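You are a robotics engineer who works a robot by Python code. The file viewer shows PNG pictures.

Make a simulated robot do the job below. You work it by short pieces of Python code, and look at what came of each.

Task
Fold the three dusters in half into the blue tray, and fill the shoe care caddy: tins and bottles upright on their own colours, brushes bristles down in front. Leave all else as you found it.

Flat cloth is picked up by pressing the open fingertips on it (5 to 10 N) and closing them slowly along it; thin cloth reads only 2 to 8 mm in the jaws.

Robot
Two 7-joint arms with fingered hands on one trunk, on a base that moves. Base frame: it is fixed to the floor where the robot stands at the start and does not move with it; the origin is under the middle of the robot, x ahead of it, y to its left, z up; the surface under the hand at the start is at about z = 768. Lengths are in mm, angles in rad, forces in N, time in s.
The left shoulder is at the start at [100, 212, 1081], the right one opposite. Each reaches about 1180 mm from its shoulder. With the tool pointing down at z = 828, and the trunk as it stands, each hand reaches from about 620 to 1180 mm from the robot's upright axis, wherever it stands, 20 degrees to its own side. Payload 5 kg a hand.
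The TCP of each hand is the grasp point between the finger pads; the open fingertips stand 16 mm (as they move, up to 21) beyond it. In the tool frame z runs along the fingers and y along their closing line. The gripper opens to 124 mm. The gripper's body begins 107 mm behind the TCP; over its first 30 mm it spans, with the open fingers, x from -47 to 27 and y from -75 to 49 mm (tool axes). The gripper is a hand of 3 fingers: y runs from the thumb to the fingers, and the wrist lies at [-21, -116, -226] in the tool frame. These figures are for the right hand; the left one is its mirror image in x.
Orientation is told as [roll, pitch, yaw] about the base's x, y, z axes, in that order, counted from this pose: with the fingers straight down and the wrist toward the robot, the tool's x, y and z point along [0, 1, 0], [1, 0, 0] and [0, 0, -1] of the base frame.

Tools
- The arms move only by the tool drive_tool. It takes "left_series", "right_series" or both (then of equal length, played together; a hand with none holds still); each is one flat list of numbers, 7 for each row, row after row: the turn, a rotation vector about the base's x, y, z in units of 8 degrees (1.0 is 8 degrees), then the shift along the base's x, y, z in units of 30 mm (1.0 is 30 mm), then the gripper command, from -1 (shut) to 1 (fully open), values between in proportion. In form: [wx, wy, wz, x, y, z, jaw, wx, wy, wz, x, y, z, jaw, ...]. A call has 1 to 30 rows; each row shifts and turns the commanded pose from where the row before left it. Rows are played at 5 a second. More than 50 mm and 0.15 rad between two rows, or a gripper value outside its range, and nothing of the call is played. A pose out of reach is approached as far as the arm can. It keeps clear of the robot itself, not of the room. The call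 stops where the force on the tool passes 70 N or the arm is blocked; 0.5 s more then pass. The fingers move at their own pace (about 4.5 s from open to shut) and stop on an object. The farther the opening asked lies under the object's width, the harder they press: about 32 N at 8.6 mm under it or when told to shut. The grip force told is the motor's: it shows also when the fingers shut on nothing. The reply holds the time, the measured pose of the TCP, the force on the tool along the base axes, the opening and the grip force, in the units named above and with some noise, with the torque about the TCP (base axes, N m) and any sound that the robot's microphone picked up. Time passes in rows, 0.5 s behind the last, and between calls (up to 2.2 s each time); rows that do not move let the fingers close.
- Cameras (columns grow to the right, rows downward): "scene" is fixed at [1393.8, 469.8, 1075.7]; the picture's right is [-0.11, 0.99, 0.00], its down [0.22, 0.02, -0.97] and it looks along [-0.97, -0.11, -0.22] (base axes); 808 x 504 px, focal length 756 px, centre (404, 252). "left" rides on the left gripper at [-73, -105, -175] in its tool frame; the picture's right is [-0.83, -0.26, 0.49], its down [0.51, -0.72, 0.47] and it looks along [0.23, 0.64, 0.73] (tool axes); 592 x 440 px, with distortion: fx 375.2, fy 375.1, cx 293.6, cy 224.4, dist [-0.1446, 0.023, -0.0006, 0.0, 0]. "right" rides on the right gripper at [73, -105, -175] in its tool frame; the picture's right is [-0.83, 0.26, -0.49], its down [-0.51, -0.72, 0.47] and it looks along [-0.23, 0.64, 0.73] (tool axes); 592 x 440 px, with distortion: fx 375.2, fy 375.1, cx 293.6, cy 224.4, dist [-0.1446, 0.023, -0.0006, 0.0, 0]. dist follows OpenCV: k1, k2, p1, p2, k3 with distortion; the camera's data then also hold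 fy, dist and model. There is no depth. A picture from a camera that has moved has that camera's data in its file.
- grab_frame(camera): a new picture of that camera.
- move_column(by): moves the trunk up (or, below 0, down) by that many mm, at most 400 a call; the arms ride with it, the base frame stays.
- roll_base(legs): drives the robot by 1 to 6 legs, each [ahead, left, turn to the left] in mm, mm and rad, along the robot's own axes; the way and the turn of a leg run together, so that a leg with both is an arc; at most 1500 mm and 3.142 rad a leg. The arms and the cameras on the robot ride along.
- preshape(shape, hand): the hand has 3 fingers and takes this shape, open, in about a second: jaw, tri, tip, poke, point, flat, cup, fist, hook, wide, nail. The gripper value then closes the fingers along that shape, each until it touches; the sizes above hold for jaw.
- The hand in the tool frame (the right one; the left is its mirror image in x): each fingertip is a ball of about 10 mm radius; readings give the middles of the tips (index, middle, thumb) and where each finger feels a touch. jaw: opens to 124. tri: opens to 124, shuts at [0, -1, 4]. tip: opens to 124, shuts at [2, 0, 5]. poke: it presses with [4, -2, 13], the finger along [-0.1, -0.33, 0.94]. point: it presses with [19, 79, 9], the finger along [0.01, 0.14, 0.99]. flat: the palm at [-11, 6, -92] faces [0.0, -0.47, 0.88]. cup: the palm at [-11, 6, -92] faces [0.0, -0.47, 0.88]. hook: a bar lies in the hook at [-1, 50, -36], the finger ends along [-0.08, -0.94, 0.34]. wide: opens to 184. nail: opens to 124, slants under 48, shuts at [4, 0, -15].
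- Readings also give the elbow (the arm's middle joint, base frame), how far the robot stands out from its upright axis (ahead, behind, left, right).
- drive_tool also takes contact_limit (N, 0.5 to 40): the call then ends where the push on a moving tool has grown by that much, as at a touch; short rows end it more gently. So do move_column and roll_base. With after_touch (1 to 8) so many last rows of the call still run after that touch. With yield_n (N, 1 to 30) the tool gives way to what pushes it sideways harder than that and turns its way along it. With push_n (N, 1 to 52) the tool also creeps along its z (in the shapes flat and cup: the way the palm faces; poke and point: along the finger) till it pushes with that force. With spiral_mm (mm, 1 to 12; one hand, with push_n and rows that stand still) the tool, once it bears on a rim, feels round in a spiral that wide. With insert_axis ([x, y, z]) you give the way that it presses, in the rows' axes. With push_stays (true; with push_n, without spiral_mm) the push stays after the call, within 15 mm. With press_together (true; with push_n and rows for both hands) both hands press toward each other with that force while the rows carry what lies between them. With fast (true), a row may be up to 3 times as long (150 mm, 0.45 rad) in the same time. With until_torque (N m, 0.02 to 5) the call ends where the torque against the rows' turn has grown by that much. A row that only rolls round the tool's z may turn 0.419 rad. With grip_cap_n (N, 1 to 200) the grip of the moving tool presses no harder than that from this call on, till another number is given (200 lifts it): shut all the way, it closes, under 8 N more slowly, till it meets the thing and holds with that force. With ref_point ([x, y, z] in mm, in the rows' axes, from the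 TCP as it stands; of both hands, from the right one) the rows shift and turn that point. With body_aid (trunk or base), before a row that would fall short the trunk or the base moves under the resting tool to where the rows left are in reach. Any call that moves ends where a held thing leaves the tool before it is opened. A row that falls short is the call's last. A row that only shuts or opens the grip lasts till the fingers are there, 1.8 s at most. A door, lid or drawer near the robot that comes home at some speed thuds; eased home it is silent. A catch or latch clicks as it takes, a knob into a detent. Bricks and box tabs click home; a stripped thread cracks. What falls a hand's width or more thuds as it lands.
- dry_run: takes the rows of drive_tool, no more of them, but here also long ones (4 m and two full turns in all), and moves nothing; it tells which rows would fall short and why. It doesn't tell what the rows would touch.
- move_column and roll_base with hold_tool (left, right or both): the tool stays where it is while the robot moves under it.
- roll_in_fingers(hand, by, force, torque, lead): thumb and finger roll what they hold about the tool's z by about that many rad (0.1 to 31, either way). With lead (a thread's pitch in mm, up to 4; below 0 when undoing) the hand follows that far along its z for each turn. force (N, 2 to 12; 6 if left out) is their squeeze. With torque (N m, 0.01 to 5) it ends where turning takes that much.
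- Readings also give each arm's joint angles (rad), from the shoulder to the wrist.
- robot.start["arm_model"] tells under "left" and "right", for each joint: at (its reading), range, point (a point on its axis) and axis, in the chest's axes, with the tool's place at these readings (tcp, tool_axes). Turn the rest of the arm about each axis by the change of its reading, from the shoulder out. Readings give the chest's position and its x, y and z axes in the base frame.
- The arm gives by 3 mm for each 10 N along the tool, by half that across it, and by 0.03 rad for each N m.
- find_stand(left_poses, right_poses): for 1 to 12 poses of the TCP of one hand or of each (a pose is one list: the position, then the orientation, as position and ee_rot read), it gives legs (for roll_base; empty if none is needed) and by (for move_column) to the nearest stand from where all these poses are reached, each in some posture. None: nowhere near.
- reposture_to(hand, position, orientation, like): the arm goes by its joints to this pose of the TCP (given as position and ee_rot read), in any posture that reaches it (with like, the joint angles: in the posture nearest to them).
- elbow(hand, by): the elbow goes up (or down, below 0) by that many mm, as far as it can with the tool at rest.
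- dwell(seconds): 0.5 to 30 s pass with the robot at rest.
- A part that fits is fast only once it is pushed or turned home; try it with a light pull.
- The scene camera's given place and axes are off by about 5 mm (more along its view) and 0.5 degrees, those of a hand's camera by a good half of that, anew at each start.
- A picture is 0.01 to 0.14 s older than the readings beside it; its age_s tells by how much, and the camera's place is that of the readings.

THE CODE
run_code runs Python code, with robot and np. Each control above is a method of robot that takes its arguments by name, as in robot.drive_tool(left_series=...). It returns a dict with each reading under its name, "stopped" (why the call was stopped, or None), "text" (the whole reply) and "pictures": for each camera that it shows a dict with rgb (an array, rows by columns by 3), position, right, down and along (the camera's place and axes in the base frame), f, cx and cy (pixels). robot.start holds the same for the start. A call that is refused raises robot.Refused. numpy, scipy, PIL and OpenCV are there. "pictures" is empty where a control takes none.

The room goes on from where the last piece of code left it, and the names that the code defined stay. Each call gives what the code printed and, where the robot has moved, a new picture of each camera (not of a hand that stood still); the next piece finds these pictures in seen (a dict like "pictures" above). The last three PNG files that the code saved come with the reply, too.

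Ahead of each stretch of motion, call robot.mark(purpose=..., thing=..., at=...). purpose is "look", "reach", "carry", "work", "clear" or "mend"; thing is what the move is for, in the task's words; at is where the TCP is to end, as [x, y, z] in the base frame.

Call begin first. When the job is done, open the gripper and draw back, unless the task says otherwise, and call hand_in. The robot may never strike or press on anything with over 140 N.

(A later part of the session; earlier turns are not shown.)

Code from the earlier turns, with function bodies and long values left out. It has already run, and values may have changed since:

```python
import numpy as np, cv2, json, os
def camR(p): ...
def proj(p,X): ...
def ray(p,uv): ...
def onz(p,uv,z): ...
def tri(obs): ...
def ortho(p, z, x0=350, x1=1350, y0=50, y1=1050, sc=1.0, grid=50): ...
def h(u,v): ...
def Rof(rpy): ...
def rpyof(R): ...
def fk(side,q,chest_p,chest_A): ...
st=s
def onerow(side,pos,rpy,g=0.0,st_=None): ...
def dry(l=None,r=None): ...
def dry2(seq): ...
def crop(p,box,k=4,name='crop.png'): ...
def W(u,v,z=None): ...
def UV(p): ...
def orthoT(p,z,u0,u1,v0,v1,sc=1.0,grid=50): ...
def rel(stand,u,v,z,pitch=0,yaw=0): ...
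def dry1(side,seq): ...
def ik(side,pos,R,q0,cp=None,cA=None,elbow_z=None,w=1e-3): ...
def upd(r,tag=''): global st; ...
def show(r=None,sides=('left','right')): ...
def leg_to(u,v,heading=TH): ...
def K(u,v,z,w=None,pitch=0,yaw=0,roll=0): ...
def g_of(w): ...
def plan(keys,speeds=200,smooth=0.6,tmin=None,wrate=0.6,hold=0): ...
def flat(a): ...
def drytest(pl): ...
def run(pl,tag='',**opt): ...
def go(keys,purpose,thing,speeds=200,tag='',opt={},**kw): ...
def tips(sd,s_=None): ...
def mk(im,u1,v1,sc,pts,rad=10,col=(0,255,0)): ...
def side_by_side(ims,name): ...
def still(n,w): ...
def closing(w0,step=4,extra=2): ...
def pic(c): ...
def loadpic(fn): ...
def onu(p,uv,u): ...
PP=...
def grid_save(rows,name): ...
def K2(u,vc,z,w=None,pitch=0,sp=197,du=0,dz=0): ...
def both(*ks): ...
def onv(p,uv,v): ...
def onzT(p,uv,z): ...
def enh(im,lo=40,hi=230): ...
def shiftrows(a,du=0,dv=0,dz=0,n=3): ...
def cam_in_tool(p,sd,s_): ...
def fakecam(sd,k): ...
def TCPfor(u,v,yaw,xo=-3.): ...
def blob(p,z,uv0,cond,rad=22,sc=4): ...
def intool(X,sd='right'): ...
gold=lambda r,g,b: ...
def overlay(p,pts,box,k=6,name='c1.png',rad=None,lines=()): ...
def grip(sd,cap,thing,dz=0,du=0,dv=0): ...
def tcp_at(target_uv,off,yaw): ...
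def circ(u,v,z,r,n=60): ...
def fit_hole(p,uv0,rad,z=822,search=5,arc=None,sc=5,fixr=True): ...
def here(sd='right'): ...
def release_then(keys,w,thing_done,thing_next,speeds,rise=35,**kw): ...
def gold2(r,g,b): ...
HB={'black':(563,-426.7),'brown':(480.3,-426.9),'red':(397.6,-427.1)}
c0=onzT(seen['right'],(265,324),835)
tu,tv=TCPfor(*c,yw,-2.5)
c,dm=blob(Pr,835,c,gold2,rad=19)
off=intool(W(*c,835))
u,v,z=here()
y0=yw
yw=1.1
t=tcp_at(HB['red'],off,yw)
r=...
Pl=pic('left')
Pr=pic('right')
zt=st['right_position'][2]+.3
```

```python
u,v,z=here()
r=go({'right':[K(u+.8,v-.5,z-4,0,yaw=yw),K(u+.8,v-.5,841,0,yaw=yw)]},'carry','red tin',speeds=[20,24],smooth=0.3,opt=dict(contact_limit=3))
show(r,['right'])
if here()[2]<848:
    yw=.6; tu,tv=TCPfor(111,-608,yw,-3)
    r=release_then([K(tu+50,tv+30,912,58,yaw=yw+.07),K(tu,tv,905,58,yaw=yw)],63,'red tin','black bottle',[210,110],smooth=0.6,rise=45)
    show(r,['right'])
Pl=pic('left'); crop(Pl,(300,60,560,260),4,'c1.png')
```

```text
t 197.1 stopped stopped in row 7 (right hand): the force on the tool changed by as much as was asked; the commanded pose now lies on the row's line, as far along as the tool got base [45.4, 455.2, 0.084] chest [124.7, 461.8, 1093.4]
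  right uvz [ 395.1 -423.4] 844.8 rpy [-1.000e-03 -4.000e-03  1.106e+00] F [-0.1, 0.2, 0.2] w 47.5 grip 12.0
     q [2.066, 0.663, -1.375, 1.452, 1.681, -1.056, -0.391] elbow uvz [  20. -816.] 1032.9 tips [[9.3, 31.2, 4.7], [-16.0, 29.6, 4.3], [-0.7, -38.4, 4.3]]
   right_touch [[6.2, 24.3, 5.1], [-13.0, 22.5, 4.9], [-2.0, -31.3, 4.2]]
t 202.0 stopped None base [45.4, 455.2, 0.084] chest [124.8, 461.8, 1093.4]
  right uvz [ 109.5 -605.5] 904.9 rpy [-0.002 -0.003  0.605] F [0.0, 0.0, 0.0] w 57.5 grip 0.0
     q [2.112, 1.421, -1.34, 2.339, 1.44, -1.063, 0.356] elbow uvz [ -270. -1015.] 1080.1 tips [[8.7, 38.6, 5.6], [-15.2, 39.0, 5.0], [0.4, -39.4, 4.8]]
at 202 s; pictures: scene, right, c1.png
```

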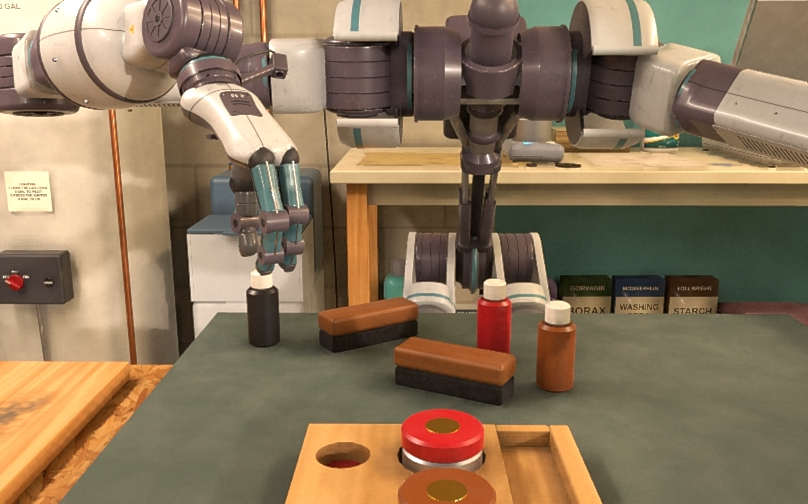

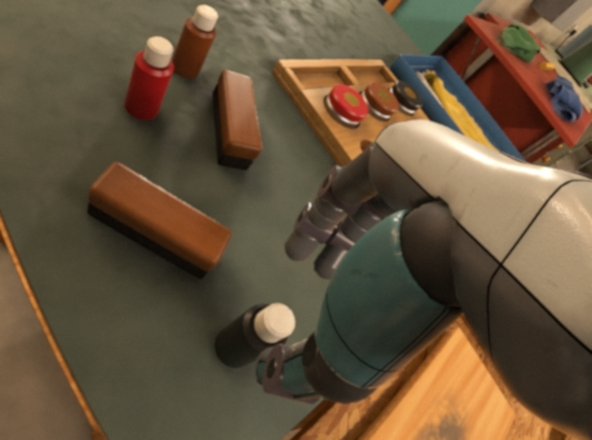

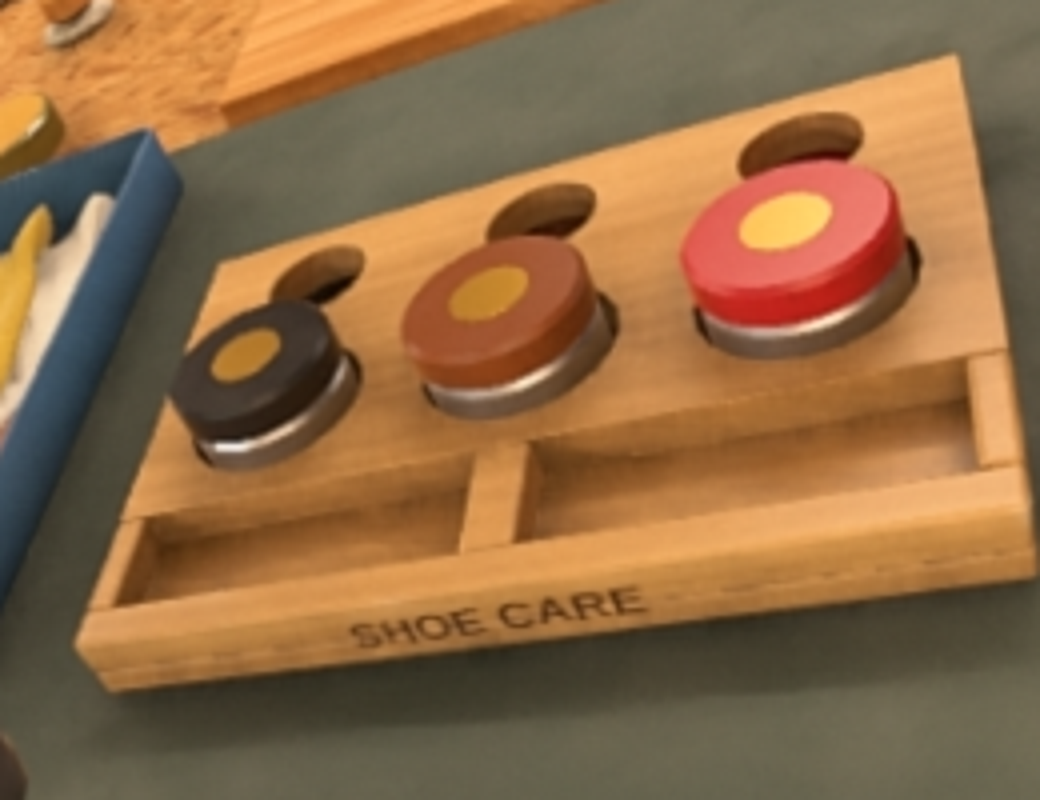

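```python
Pr=seen['right']; PP['over_bb']=dict(Pr)
def bottle_lines(u,v,z0,col=(0,255,0)): return [(circ(u,v,z0+78,11),col),(circ(u,v,z0,15.5),col),(circ(u,v,z0+57,15.5),(0,200,255))]
print(onzT(Pr,(277,320),878),onzT(Pr,(237,345),800))
side_by_side([overlay(Pr,[],(200,270,320,390),7,None,lines=bottle_lines(111,-608,800)),overlay(seen['scene'],[],(230,250,300,360),7,None,lines=bottle_lines(111,-605,800))],'c1.png')
orthoT(Pr,835,20,330,-600,-280,3.5,grid=25).save('both.png')
```

```text
[ 109.2 -609.2] [ 114.4 -610. ]
at 202 s; pictures: c1.png, both.png
```

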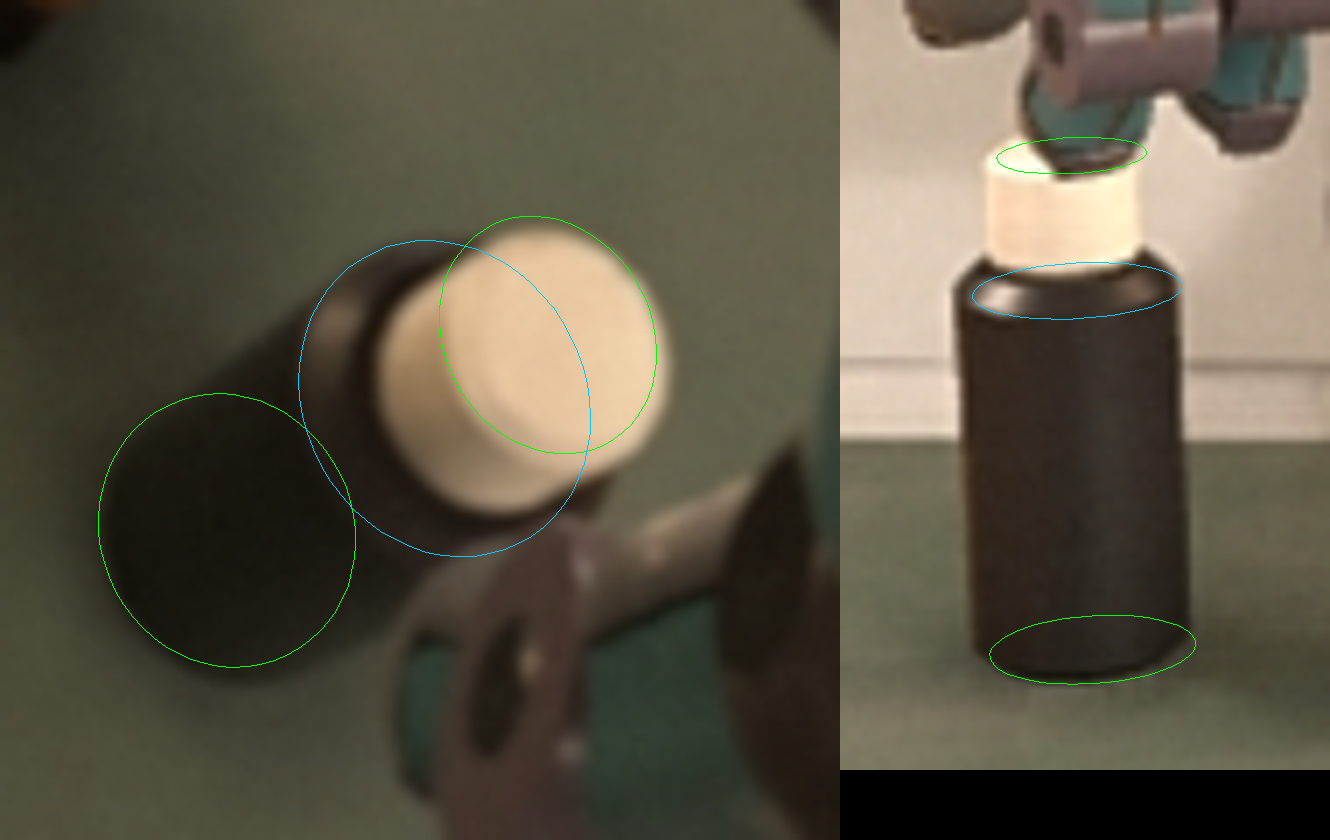

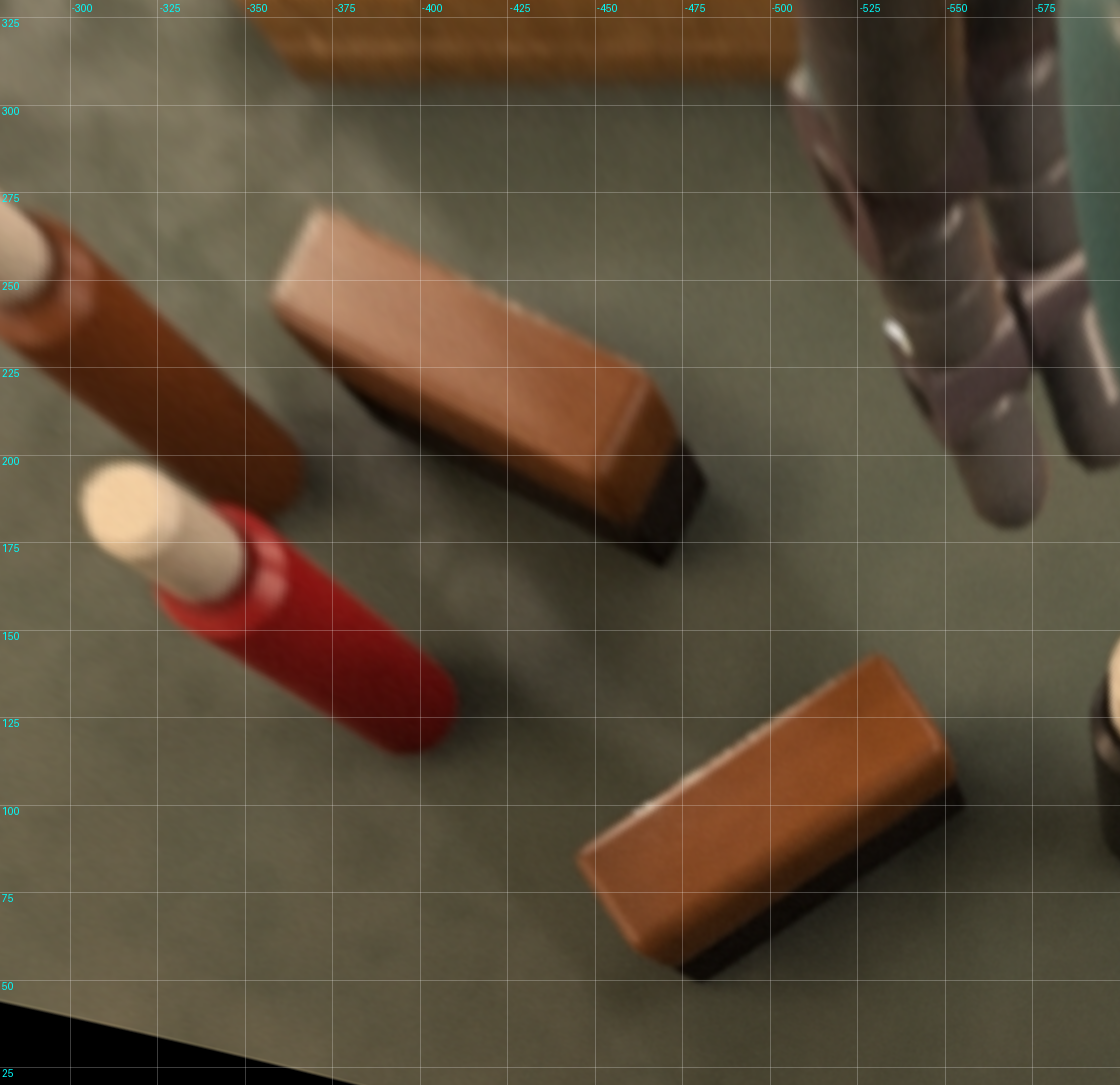

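```python
tu,tv=TCPfor(110.3,-609,yw,-3)
r=go({'right':[K(tu,tv,855,56,yaw=yw)]},'reach','black bottle',speeds=[70],smooth=0.4)
r=grip('right',10,'black bottle'); show(r,['right'])
Pr=pic('right'); Ps=pic('scene')
side_by_side([overlay(Pr,[],(220,230,350,390),6,None,lines=bottle_lines(110.3,-609,800)),overlay(Ps,[],(220,240,310,360),8,None,lines=bottle_lines(111,-606,800))],'c1.png')
```

```text
t 205.5 stopped None base [45.4, 455.2, 0.084] chest [124.8, 461.8, 1093.4]
  right uvz [ 108.6 -606.1] 855.3 rpy [0.003 0.004 0.596] F [-0.3, -0.2, 0.1] w 25.1 grip 10.0
     q [2.023, 1.424, -1.377, 2.344, 1.34, -0.991, 0.379] elbow uvz [ -273. -1016.] 1069.0 tips [[9.3, 20.8, 5.2], [-14.8, 19.7, 5.4], [1.1, -25.1, 3.4]]
   left_mean force [-0.04, 0.32, -0.12]
   right_mean force [-0.17, -0.14, 0.16]
   right_touch [[4.7, 15.0, 5.3], [-12.3, 13.3, 4.9], [0.5, -17.0, 2.5]]
at 206 s; pictures: scene, right, c1.png
```

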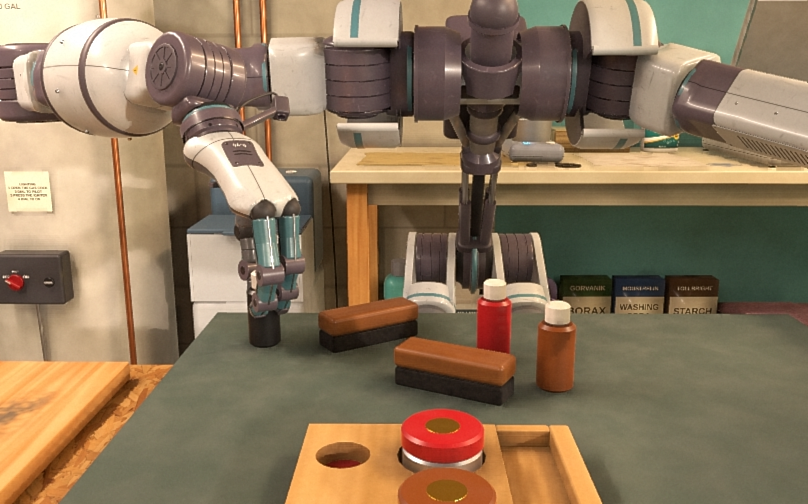

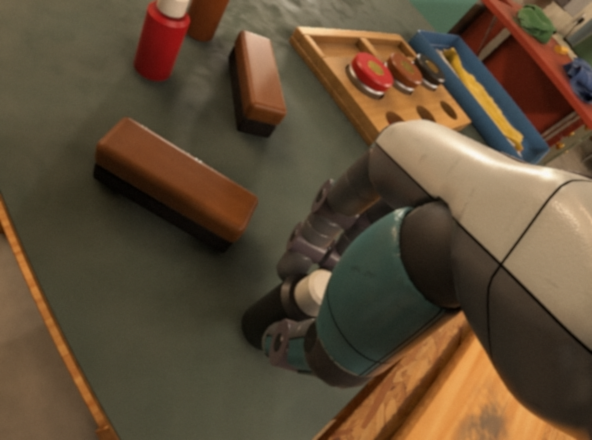

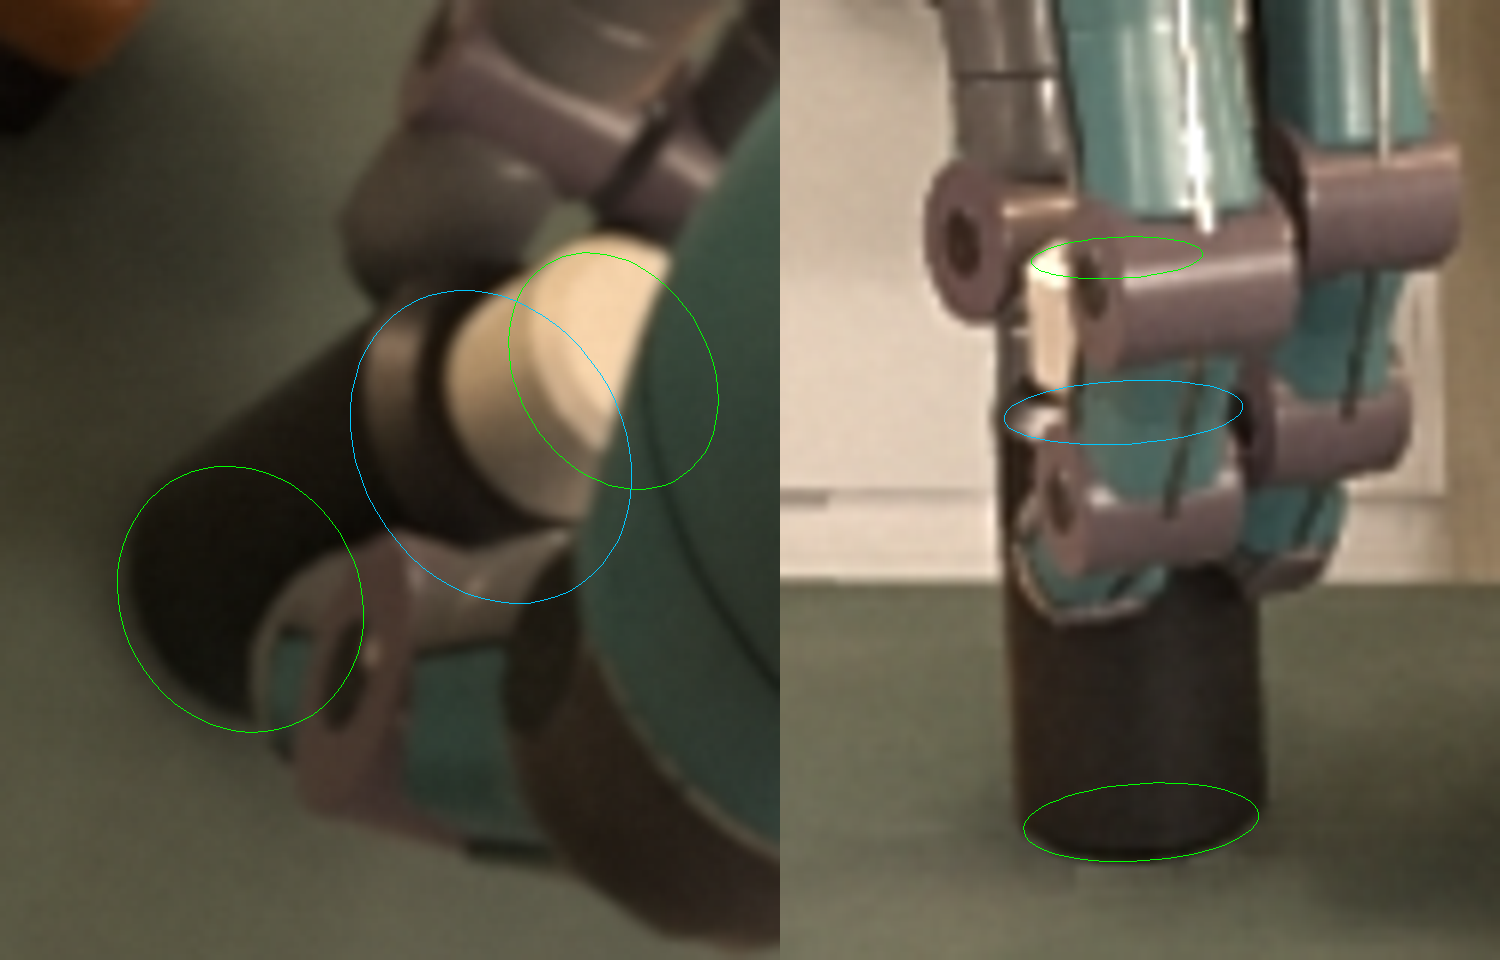

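```python
off=intool(W(112.2,-608.4,800)); print(off)
HS={'black':(563,-495.6),'brown':(480.5,-495.4),'red':(398.3,-495.3)}
u,v,z=here(); y0=yw; yw=.5; t=tcp_at(HS['black'],off,yw); print(t)
r=go({'right':[K(u+3,v,903,0,yaw=y0),K(t[0]-30,t[1]-9,905,0,yaw=yw),K(*t,886,0,yaw=yw)]},'carry','black bottle',speeds=[110,210,80],smooth=0.7)
show(r,['right'])
Pl=pic('left'); Pr=pic('right')
z0=st['right_position'][2]-55.3
hr=fit_hole(Pr,HS['brown'],18.7,fixr=False,search=4); print('brown small R',hr)
hb=fit_hole(Pr,HS['black'],18.7,arc=(100,200),search=4); print('black small R',hb)
hl=fit_hole(Pl,(482,-499),18.7,arc=(200,360),search=4); print('brown small L',hl)
side_by_side([overlay(Pr,[],(200,230,350,390),6,None,lines=bottle_lines(*HS['black'],z0)+[(circ(*HS['black'],822,18.7),(255,0,0))]),
              overlay(Pl,[],(330,60,420,160),9,None,lines=bottle_lines(565,-498.5,z0)+[(circ(565,-498.5,822,18.7),(255,0,0))])],'c1.png')
```

```text
[-4.1  1.9 55.3]
[ 559.36694842 -492.91282002]
t 209.5 stopped None base [45.4, 455.2, 0.084] chest [124.9, 461.9, 1093.6]
  right uvz [ 559.2 -492.8] 885.8 rpy [-0.002 -0.004  0.502] F [-0.1, 0.0, -0.7] w 24.3 grip 10.0
     q [2.154, 0.489, -1.381, 0.998, 1.447, -1.035, -0.012] elbow uvz [  64. -743.] 1066.1 tips [[8.3, 21.0, 3.4], [-15.9, 20.4, 5.1], [0.6, -25.3, 3.7]]
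   right_touch [[4.1, 14.0, 5.1], [-12.5, 13.8, 5.7], [0.0, -15.8, 3.4]]
brown small R (array([ 480.8, -494.9,   18.9]), 79, 83)
black small R (array([ 563.4, -494.5,   18.7]), 25, 25)
brown small L (array([ 482.4, -499.5,   18.7]), 40, 40)
at 210 s; pictures: scene, right, c1.png
```

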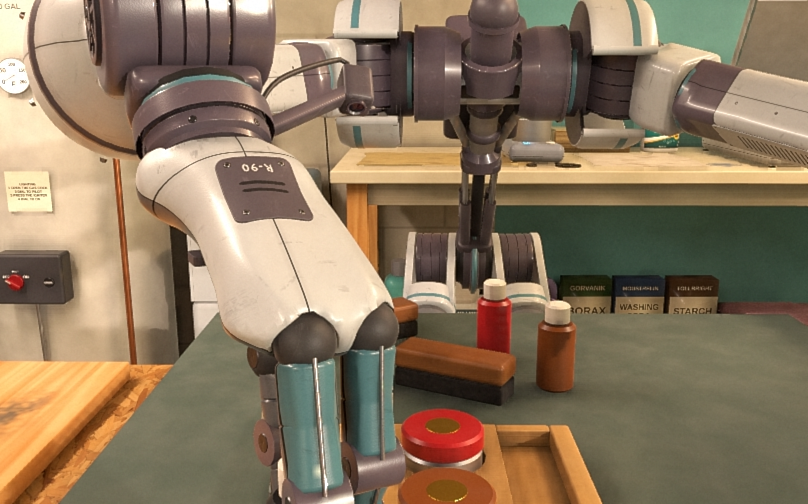

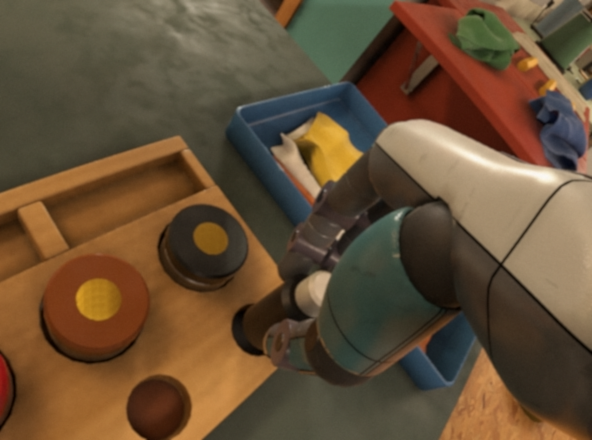

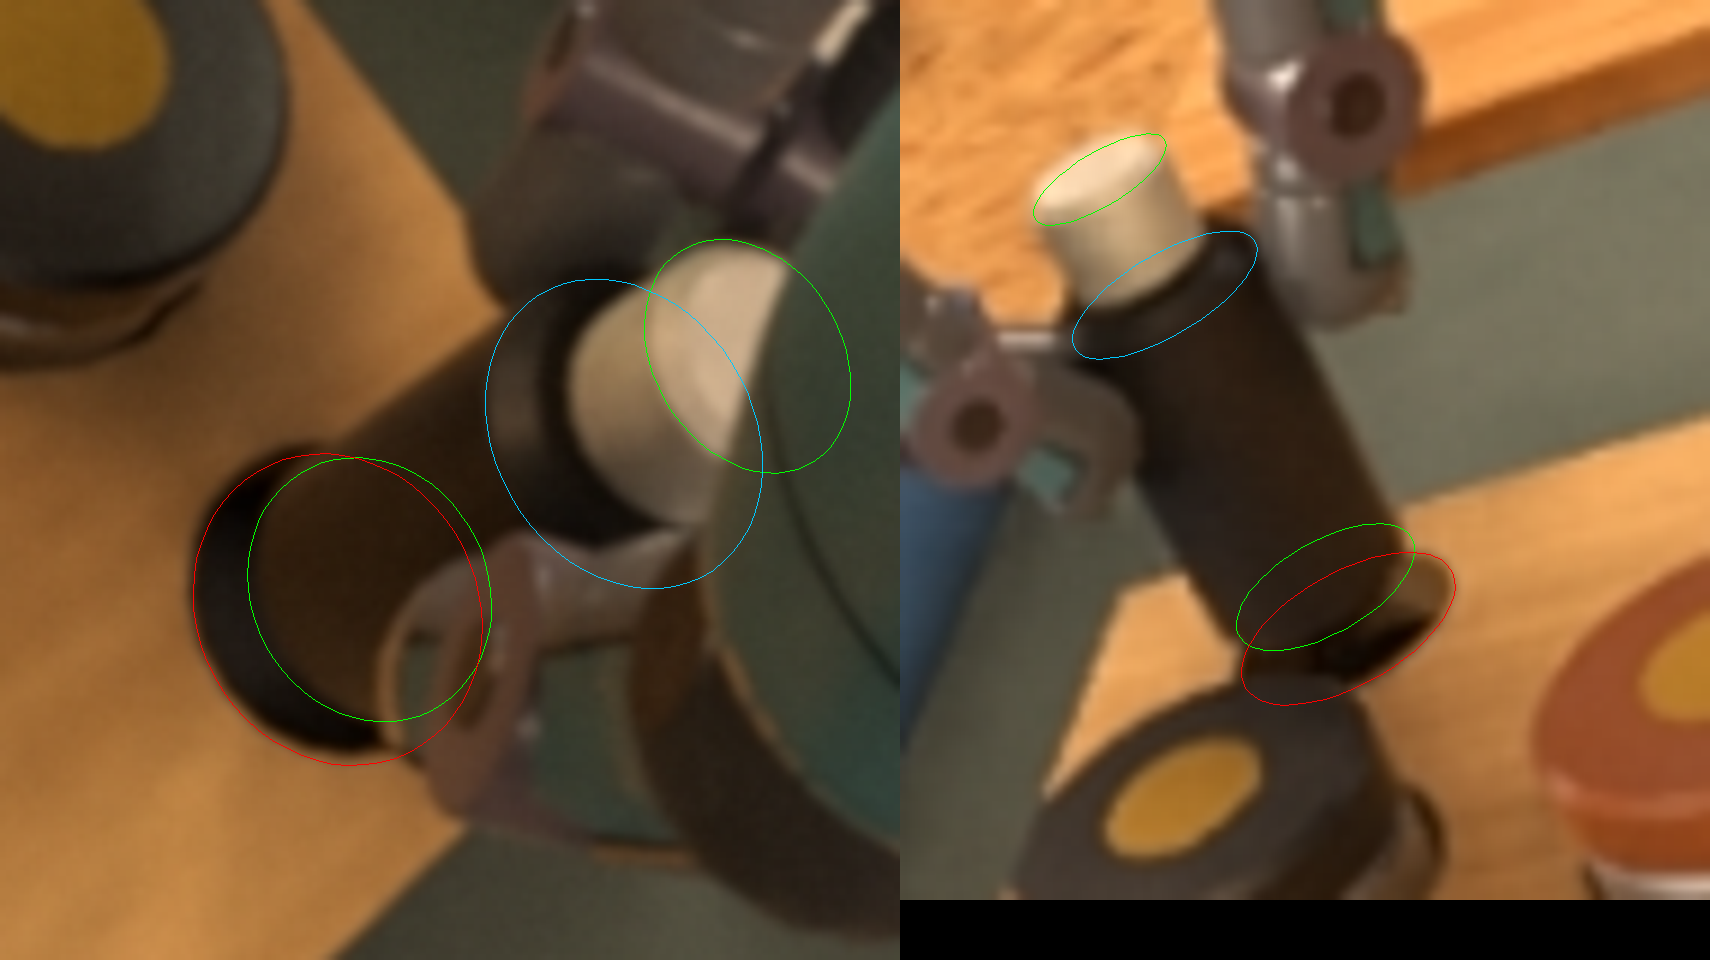

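```python
u,v,z=here()
r=go({'right':[K(u+.3,v+.9,z-4,0,yaw=yw),K(u+.3,v+.9,861,0,yaw=yw)]},'carry','black bottle',speeds=[20,24],smooth=0.3,opt=dict(contact_limit=3))
show(r,['right'])
if here()[2]<868.5:
    yw=.25; tu,tv=TCPfor(220,-319,yw,-3)
    r=release_then([K(tu+25,tv-12,918,56,yaw=yw),K(tu,tv,905,56,yaw=yw)],46,'black bottle','brown bottle',[210,100],smooth=0.6,rise=58)
    show(r,['right'])
Pl=pic('left'); crop(Pl,(300,40,560,240),4,'c2.png')
Pr=pic('right')
overlay(Pr,[],(200,270,320,390),7,'c1.png',lines=bottle_lines(220,-319,800))
```

```text
t 211.4 stopped stopped in row 7 (right hand): the force on the tool changed by as much as was asked; the commanded pose now lies on the row's line, as far along as the tool got base [45.4, 455.2, 0.084] chest [124.7, 461.8, 1093.6]
  right uvz [ 559.8 -492.1] 865.5 rpy [0.002 0.004 0.502] F [-0.1, -0.2, 0.3] w 24.6 grip 10.0
     q [2.129, 0.483, -1.375, 0.988, 1.438, -1.025, -0.017] elbow uvz [  64. -741.] 1054.9 tips [[8.3, 21.0, 3.4], [-15.9, 20.4, 5.1], [-0.9, -25.3, 3.5]]
   right_touch [[3.7, 15.2, 4.2], [-11.9, 14.4, 4.6], [-0.3, -16.0, 5.1]]
t 216.3 stopped None base [45.4, 455.2, 0.084] chest [124.8, 461.8, 1093.7]
  right uvz [ 219.3 -316.7] 904.8 rpy [-0.005  0.     0.249] F [-0.2, 0.1, -0.1] w 54.5 grip 0.1
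     q [2.22, 0.621, -1.475, 2.098, 1.025, -1.438, 1.239] elbow uvz [  33. -798.] 1091.0 tips [[8.1, 38.5, 4.9], [-14.7, 38.6, 4.6], [0.6, -38.5, 4.0]]
at 216 s; pictures: scene, right, c2.png, c1.png
```

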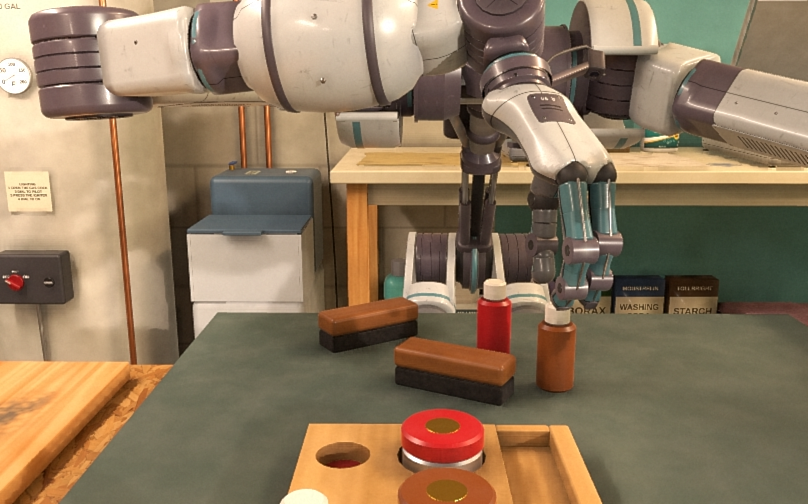

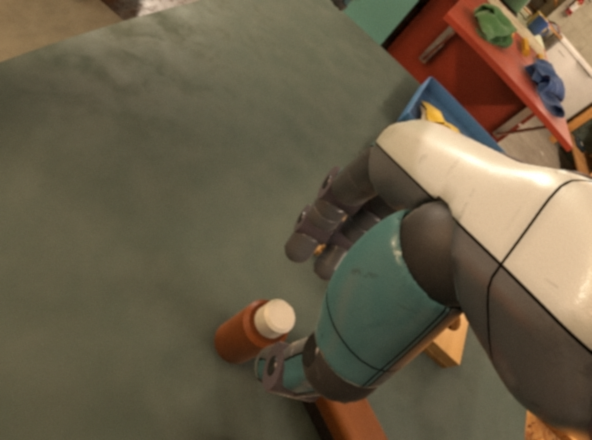

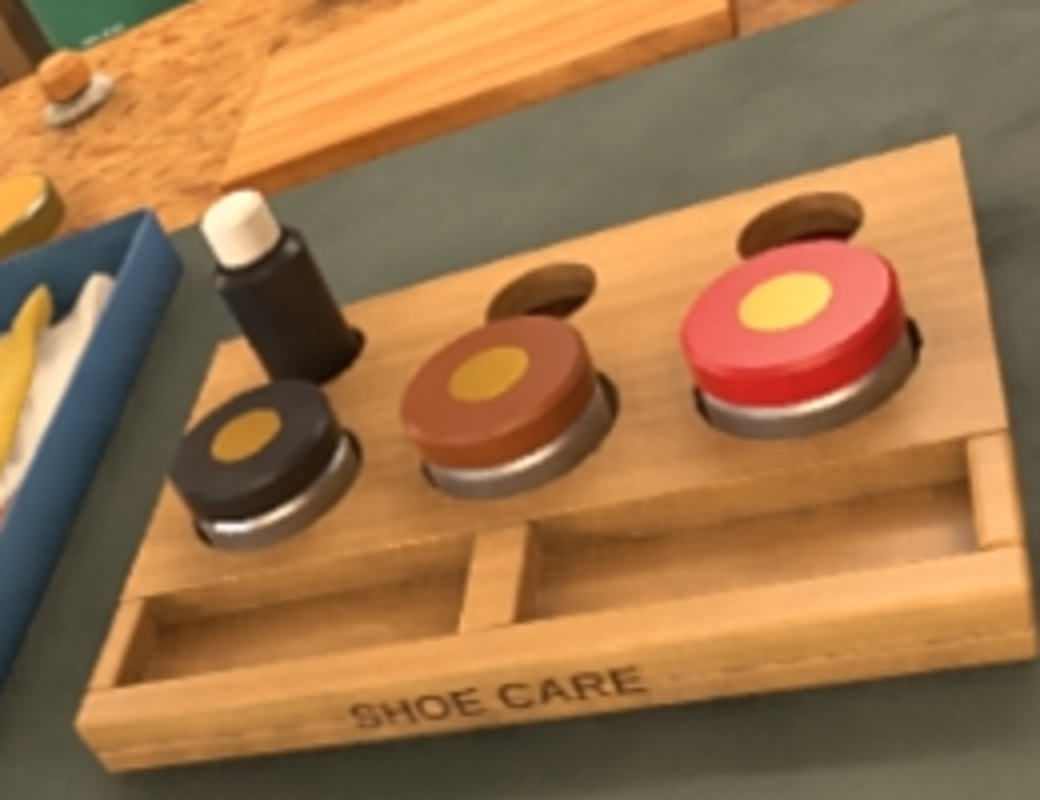

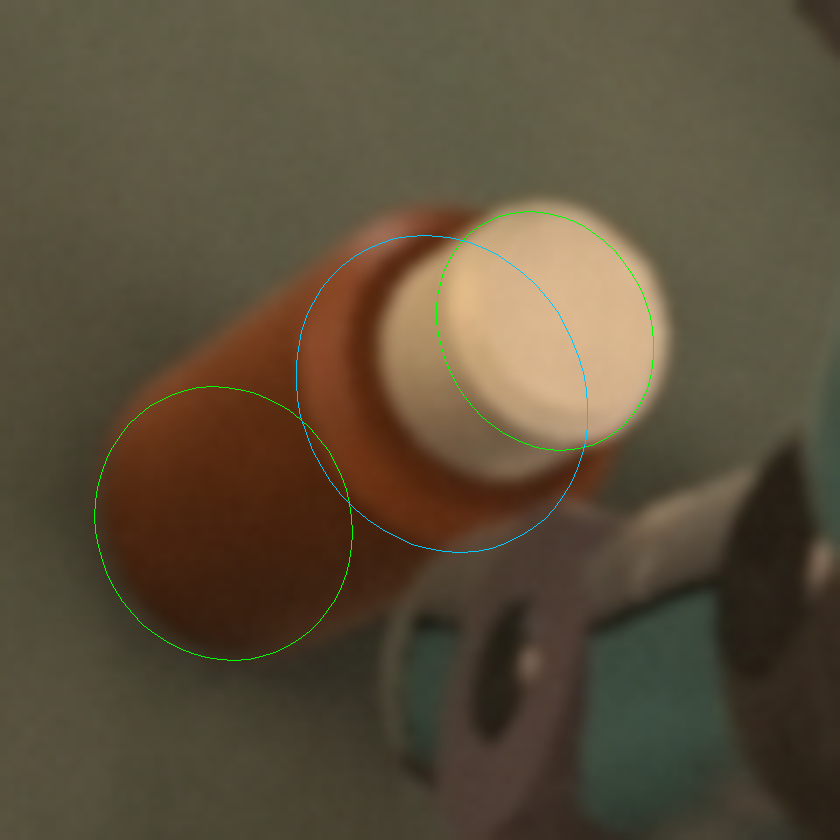

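```python
off=np.array([-4,1.8,0]); t=tcp_at((221.8,-319.3),off,yw)
r=go({'right':[K(*t,855.5,56,yaw=yw)]},'reach','brown bottle',speeds=[70],smooth=0.4)
r=grip('right',10,'brown bottle'); show(r,['right'])
assert 21<st['right_width']<33
Pr=pic('right'); zg=st['right_position'][2]
cB=UV(np.array(st['right_position'])+Rof(st['right_ee_rot'])@off)
im0=overlay(Pr,[],(200,230,350,390),4,None,lines=bottle_lines(*cB,800))
u,v,z=here(); y0=yw; yw=1.0; HS['brown']=(480.8,-494.3); t=tcp_at(HS['brown'],off,yw); print(t)
r=go({'right':[K(u+2,v-1,918,0,yaw=y0),K(t[0]-4,t[1]+3,918,0,yaw=yw),K(*t,886,0,yaw=yw)]},'carry','brown bottle',speeds=[110,200,90],smooth=0.6)
show(r,['right'])
Pl=pic('left'); Pr=pic('right')
z0=st['right_position'][2]-(zg-800)
hr=fit_hole(Pr,HS['red'],18.7,fixr=False,search=4); print('red small R',hr)
hb=fit_hole(Pr,HS['brown'],18.7,arc=(130,220),search=4); print('brown small R',hb)
side_by_side([im0,overlay(Pr,[],(200,230,350,390),5,None,lines=bottle_lines(*HS['brown'],z0)+[(circ(*HS['brown'],822,18.7),(255,0,0))]),
              overlay(Pl,[],(390,40,470,140),7,None,lines=bottle_lines(482.4,-499.5,z0)+[(circ(482.4,-499.5,822,18.7),(255,0,0))])],'c1.png')
```

```text
t 219.7 stopped None base [45.4, 455.2, 0.084] chest [124.7, 461.8, 1093.4]
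  right uvz [ 219.1 -315.6] 856.4 rpy [ 0.003 -0.002  0.249] F [-0.3, 0.0, 0.4] w 23.2 grip 6.6
     q [2.159, 0.627, -1.518, 2.105, 0.939, -1.395, 1.265] elbow uvz [  32. -801.] 1064.1 tips [[9.1, 22.6, 5.3], [-16.3, 20.1, 5.2], [1.6, -24.4, 4.1]]
   left_mean force [0.0, 0.26, -0.28]
   right_mean force [-0.28, 0.09, 0.21]
   right_touch [[6.4, 14.8, 4.9], [-11.1, 13.8, 5.5], [-0.8, -16.6, 3.8]]
[ 476.46157191 -493.65343855]
t 223.2 stopped None base [45.4, 455.2, 0.084] chest [124.9, 461.8, 1093.4]
  right uvz [ 476.9 -493.9] 885.6 rpy [-0.002  0.     0.996] F [-0.3, 0.1, -0.5] w 23.8 grip 6.9
     q [2.108, 0.606, -1.312, 1.166, 1.714, -1.147, -0.508] elbow uvz [  36. -793.] 1049.9 tips [[8.1, 22.5, 4.9], [-14.6, 20.2, 4.9], [-0.2, -23.3, 3.2]]
   right_touch [[6.6, 14.8, 4.3], [-11.1, 13.4, 5.2], [-0.8, -16.1, 4.7]]
red small R (array([ 398.7, -493.7,   18.9]), 90, 90)
brown small R (array([ 481.2, -493.4,   18.7]), 23, 23)
at 223 s; pictures: scene, right, c1.png
```

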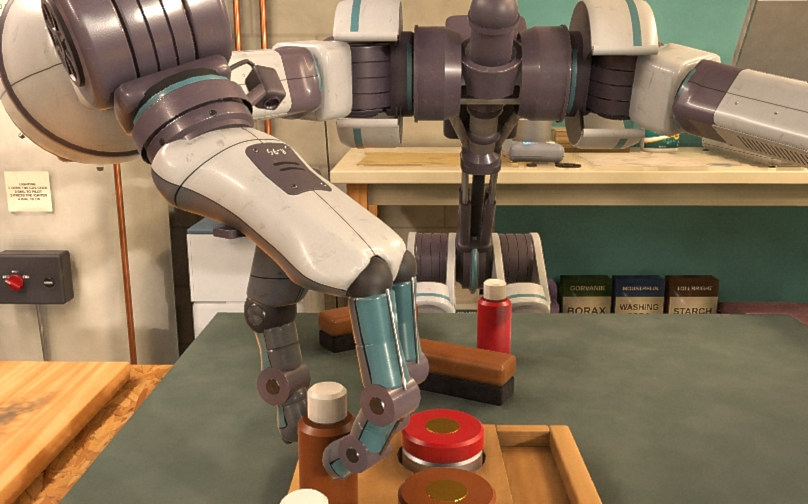

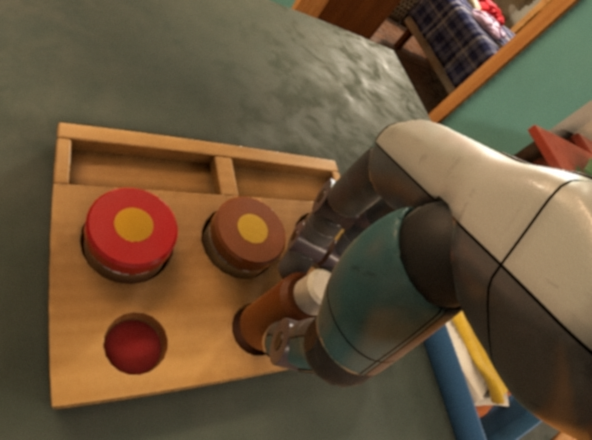

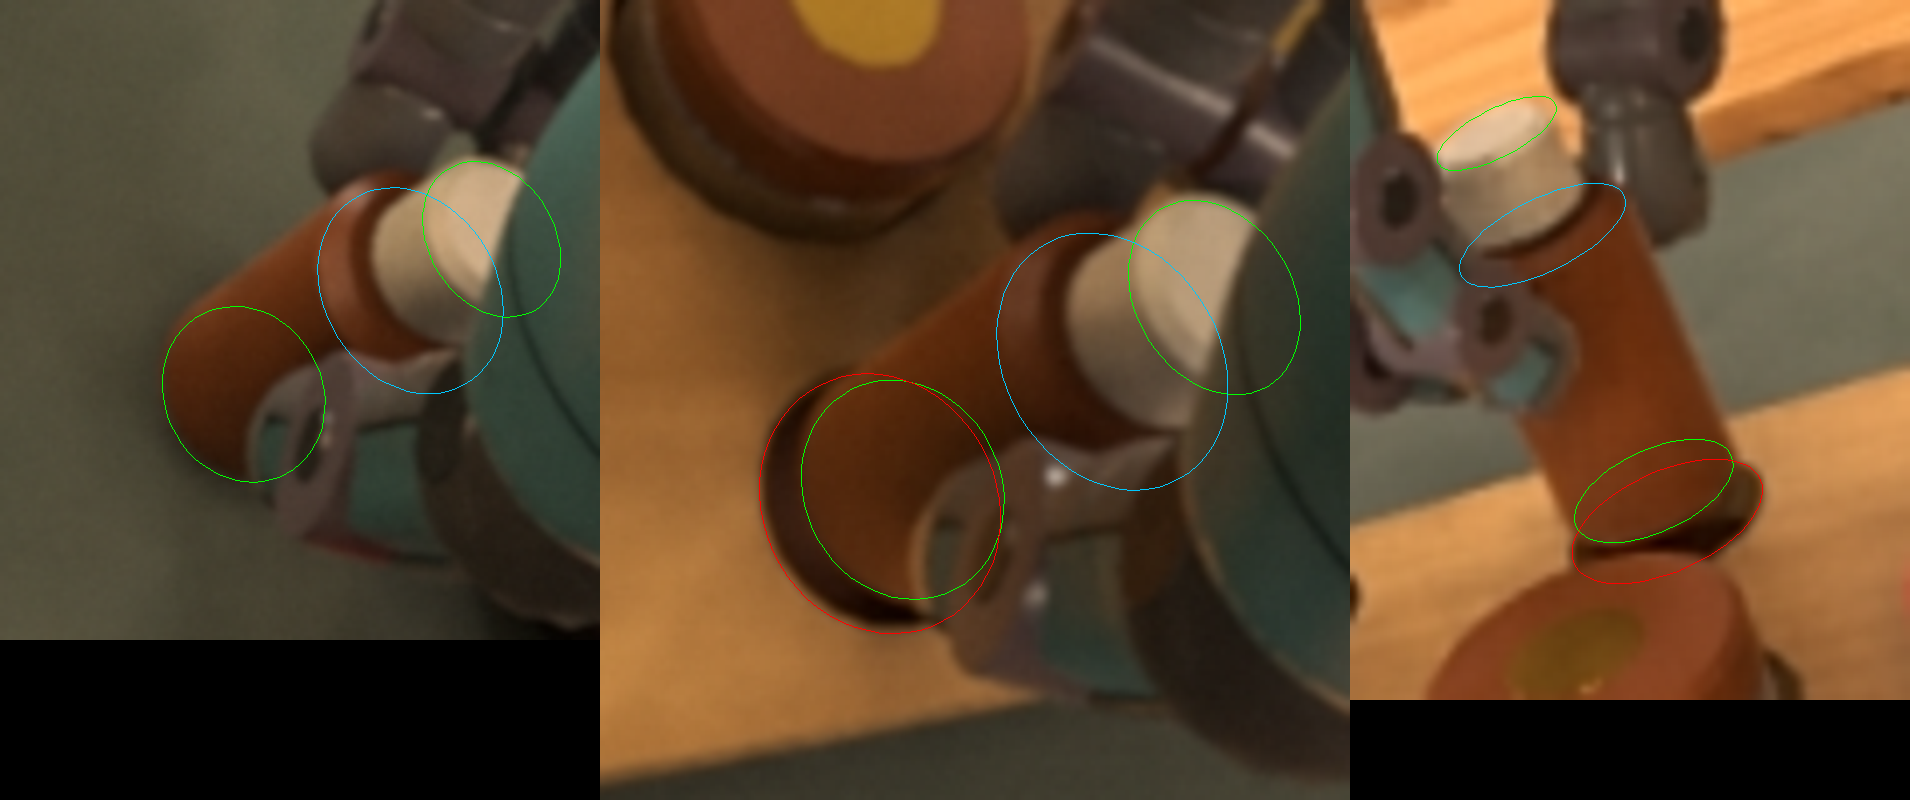

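```python
u,v,z=here()
r=go({'right':[K(u+.3,v+.3,z-4,0,yaw=yw),K(u+.3,v+.3,862,0,yaw=yw)]},'carry','brown bottle',speeds=[20,24],smooth=0.3,opt=dict(contact_limit=3))
show(r,['right'])
if here()[2]<869.5:
    yw=.9; t=tcp_at((144,-367),off,yw)
    r=release_then([K(t[0]+25,t[1]-10,918,56,yaw=yw),K(*t,905,56,yaw=yw)],46,'brown bottle','red bottle',[210,100],smooth=0.6,rise=58)
    show(r,['right'])
Pl=pic('left'); crop(Pl,(300,40,560,240),4,'c2.png')
Pr=pic('right')
overlay(Pr,[],(200,270,320,390),7,'c1.png',lines=bottle_lines(144,-367,800))
```

```text
t 225.2 stopped stopped in row 7 (right hand): the force on the tool changed by as much as was asked; the commanded pose now lies on the row's line, as far along as the tool got base [45.4, 455.2, 0.084] chest [124.7, 461.8, 1093.4]
  right uvz [ 476.8 -493.6] 866.4 rpy [-0.003  0.     0.996] F [-0.2, -0.1, 0.4] w 23.5 grip 8.6
     q [2.08, 0.606, -1.307, 1.168, 1.7, -1.129, -0.515] elbow uvz [  35. -793.] 1039.1 tips [[8.6, 22.6, 4.6], [-14.6, 20.2, 4.9], [0.7, -24.1, 3.8]]
   right_touch [[5.9, 14.7, 5.0], [-12.0, 13.8, 4.7], [-1.2, -15.7, 4.6]]
t 230.4 stopped None base [45.4, 455.2, 0.084] chest [125.0, 461.7, 1092.4]
  right uvz [ 139.7 -365.9] 905.3 rpy [0.003 0.002 0.902] F [-0.2, -0.1, 0.0] w 54.3 grip 0.1
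     q [2.142, 0.866, -1.372, 2.236, 1.333, -1.14, 0.508] elbow uvz [ -40. -890.] 1066.0 tips [[8.0, 37.4, 5.2], [-15.9, 38.3, 4.1], [0.2, -38.8, 3.1]]
at 230 s; pictures: scene, right, c2.png, c1.png
```

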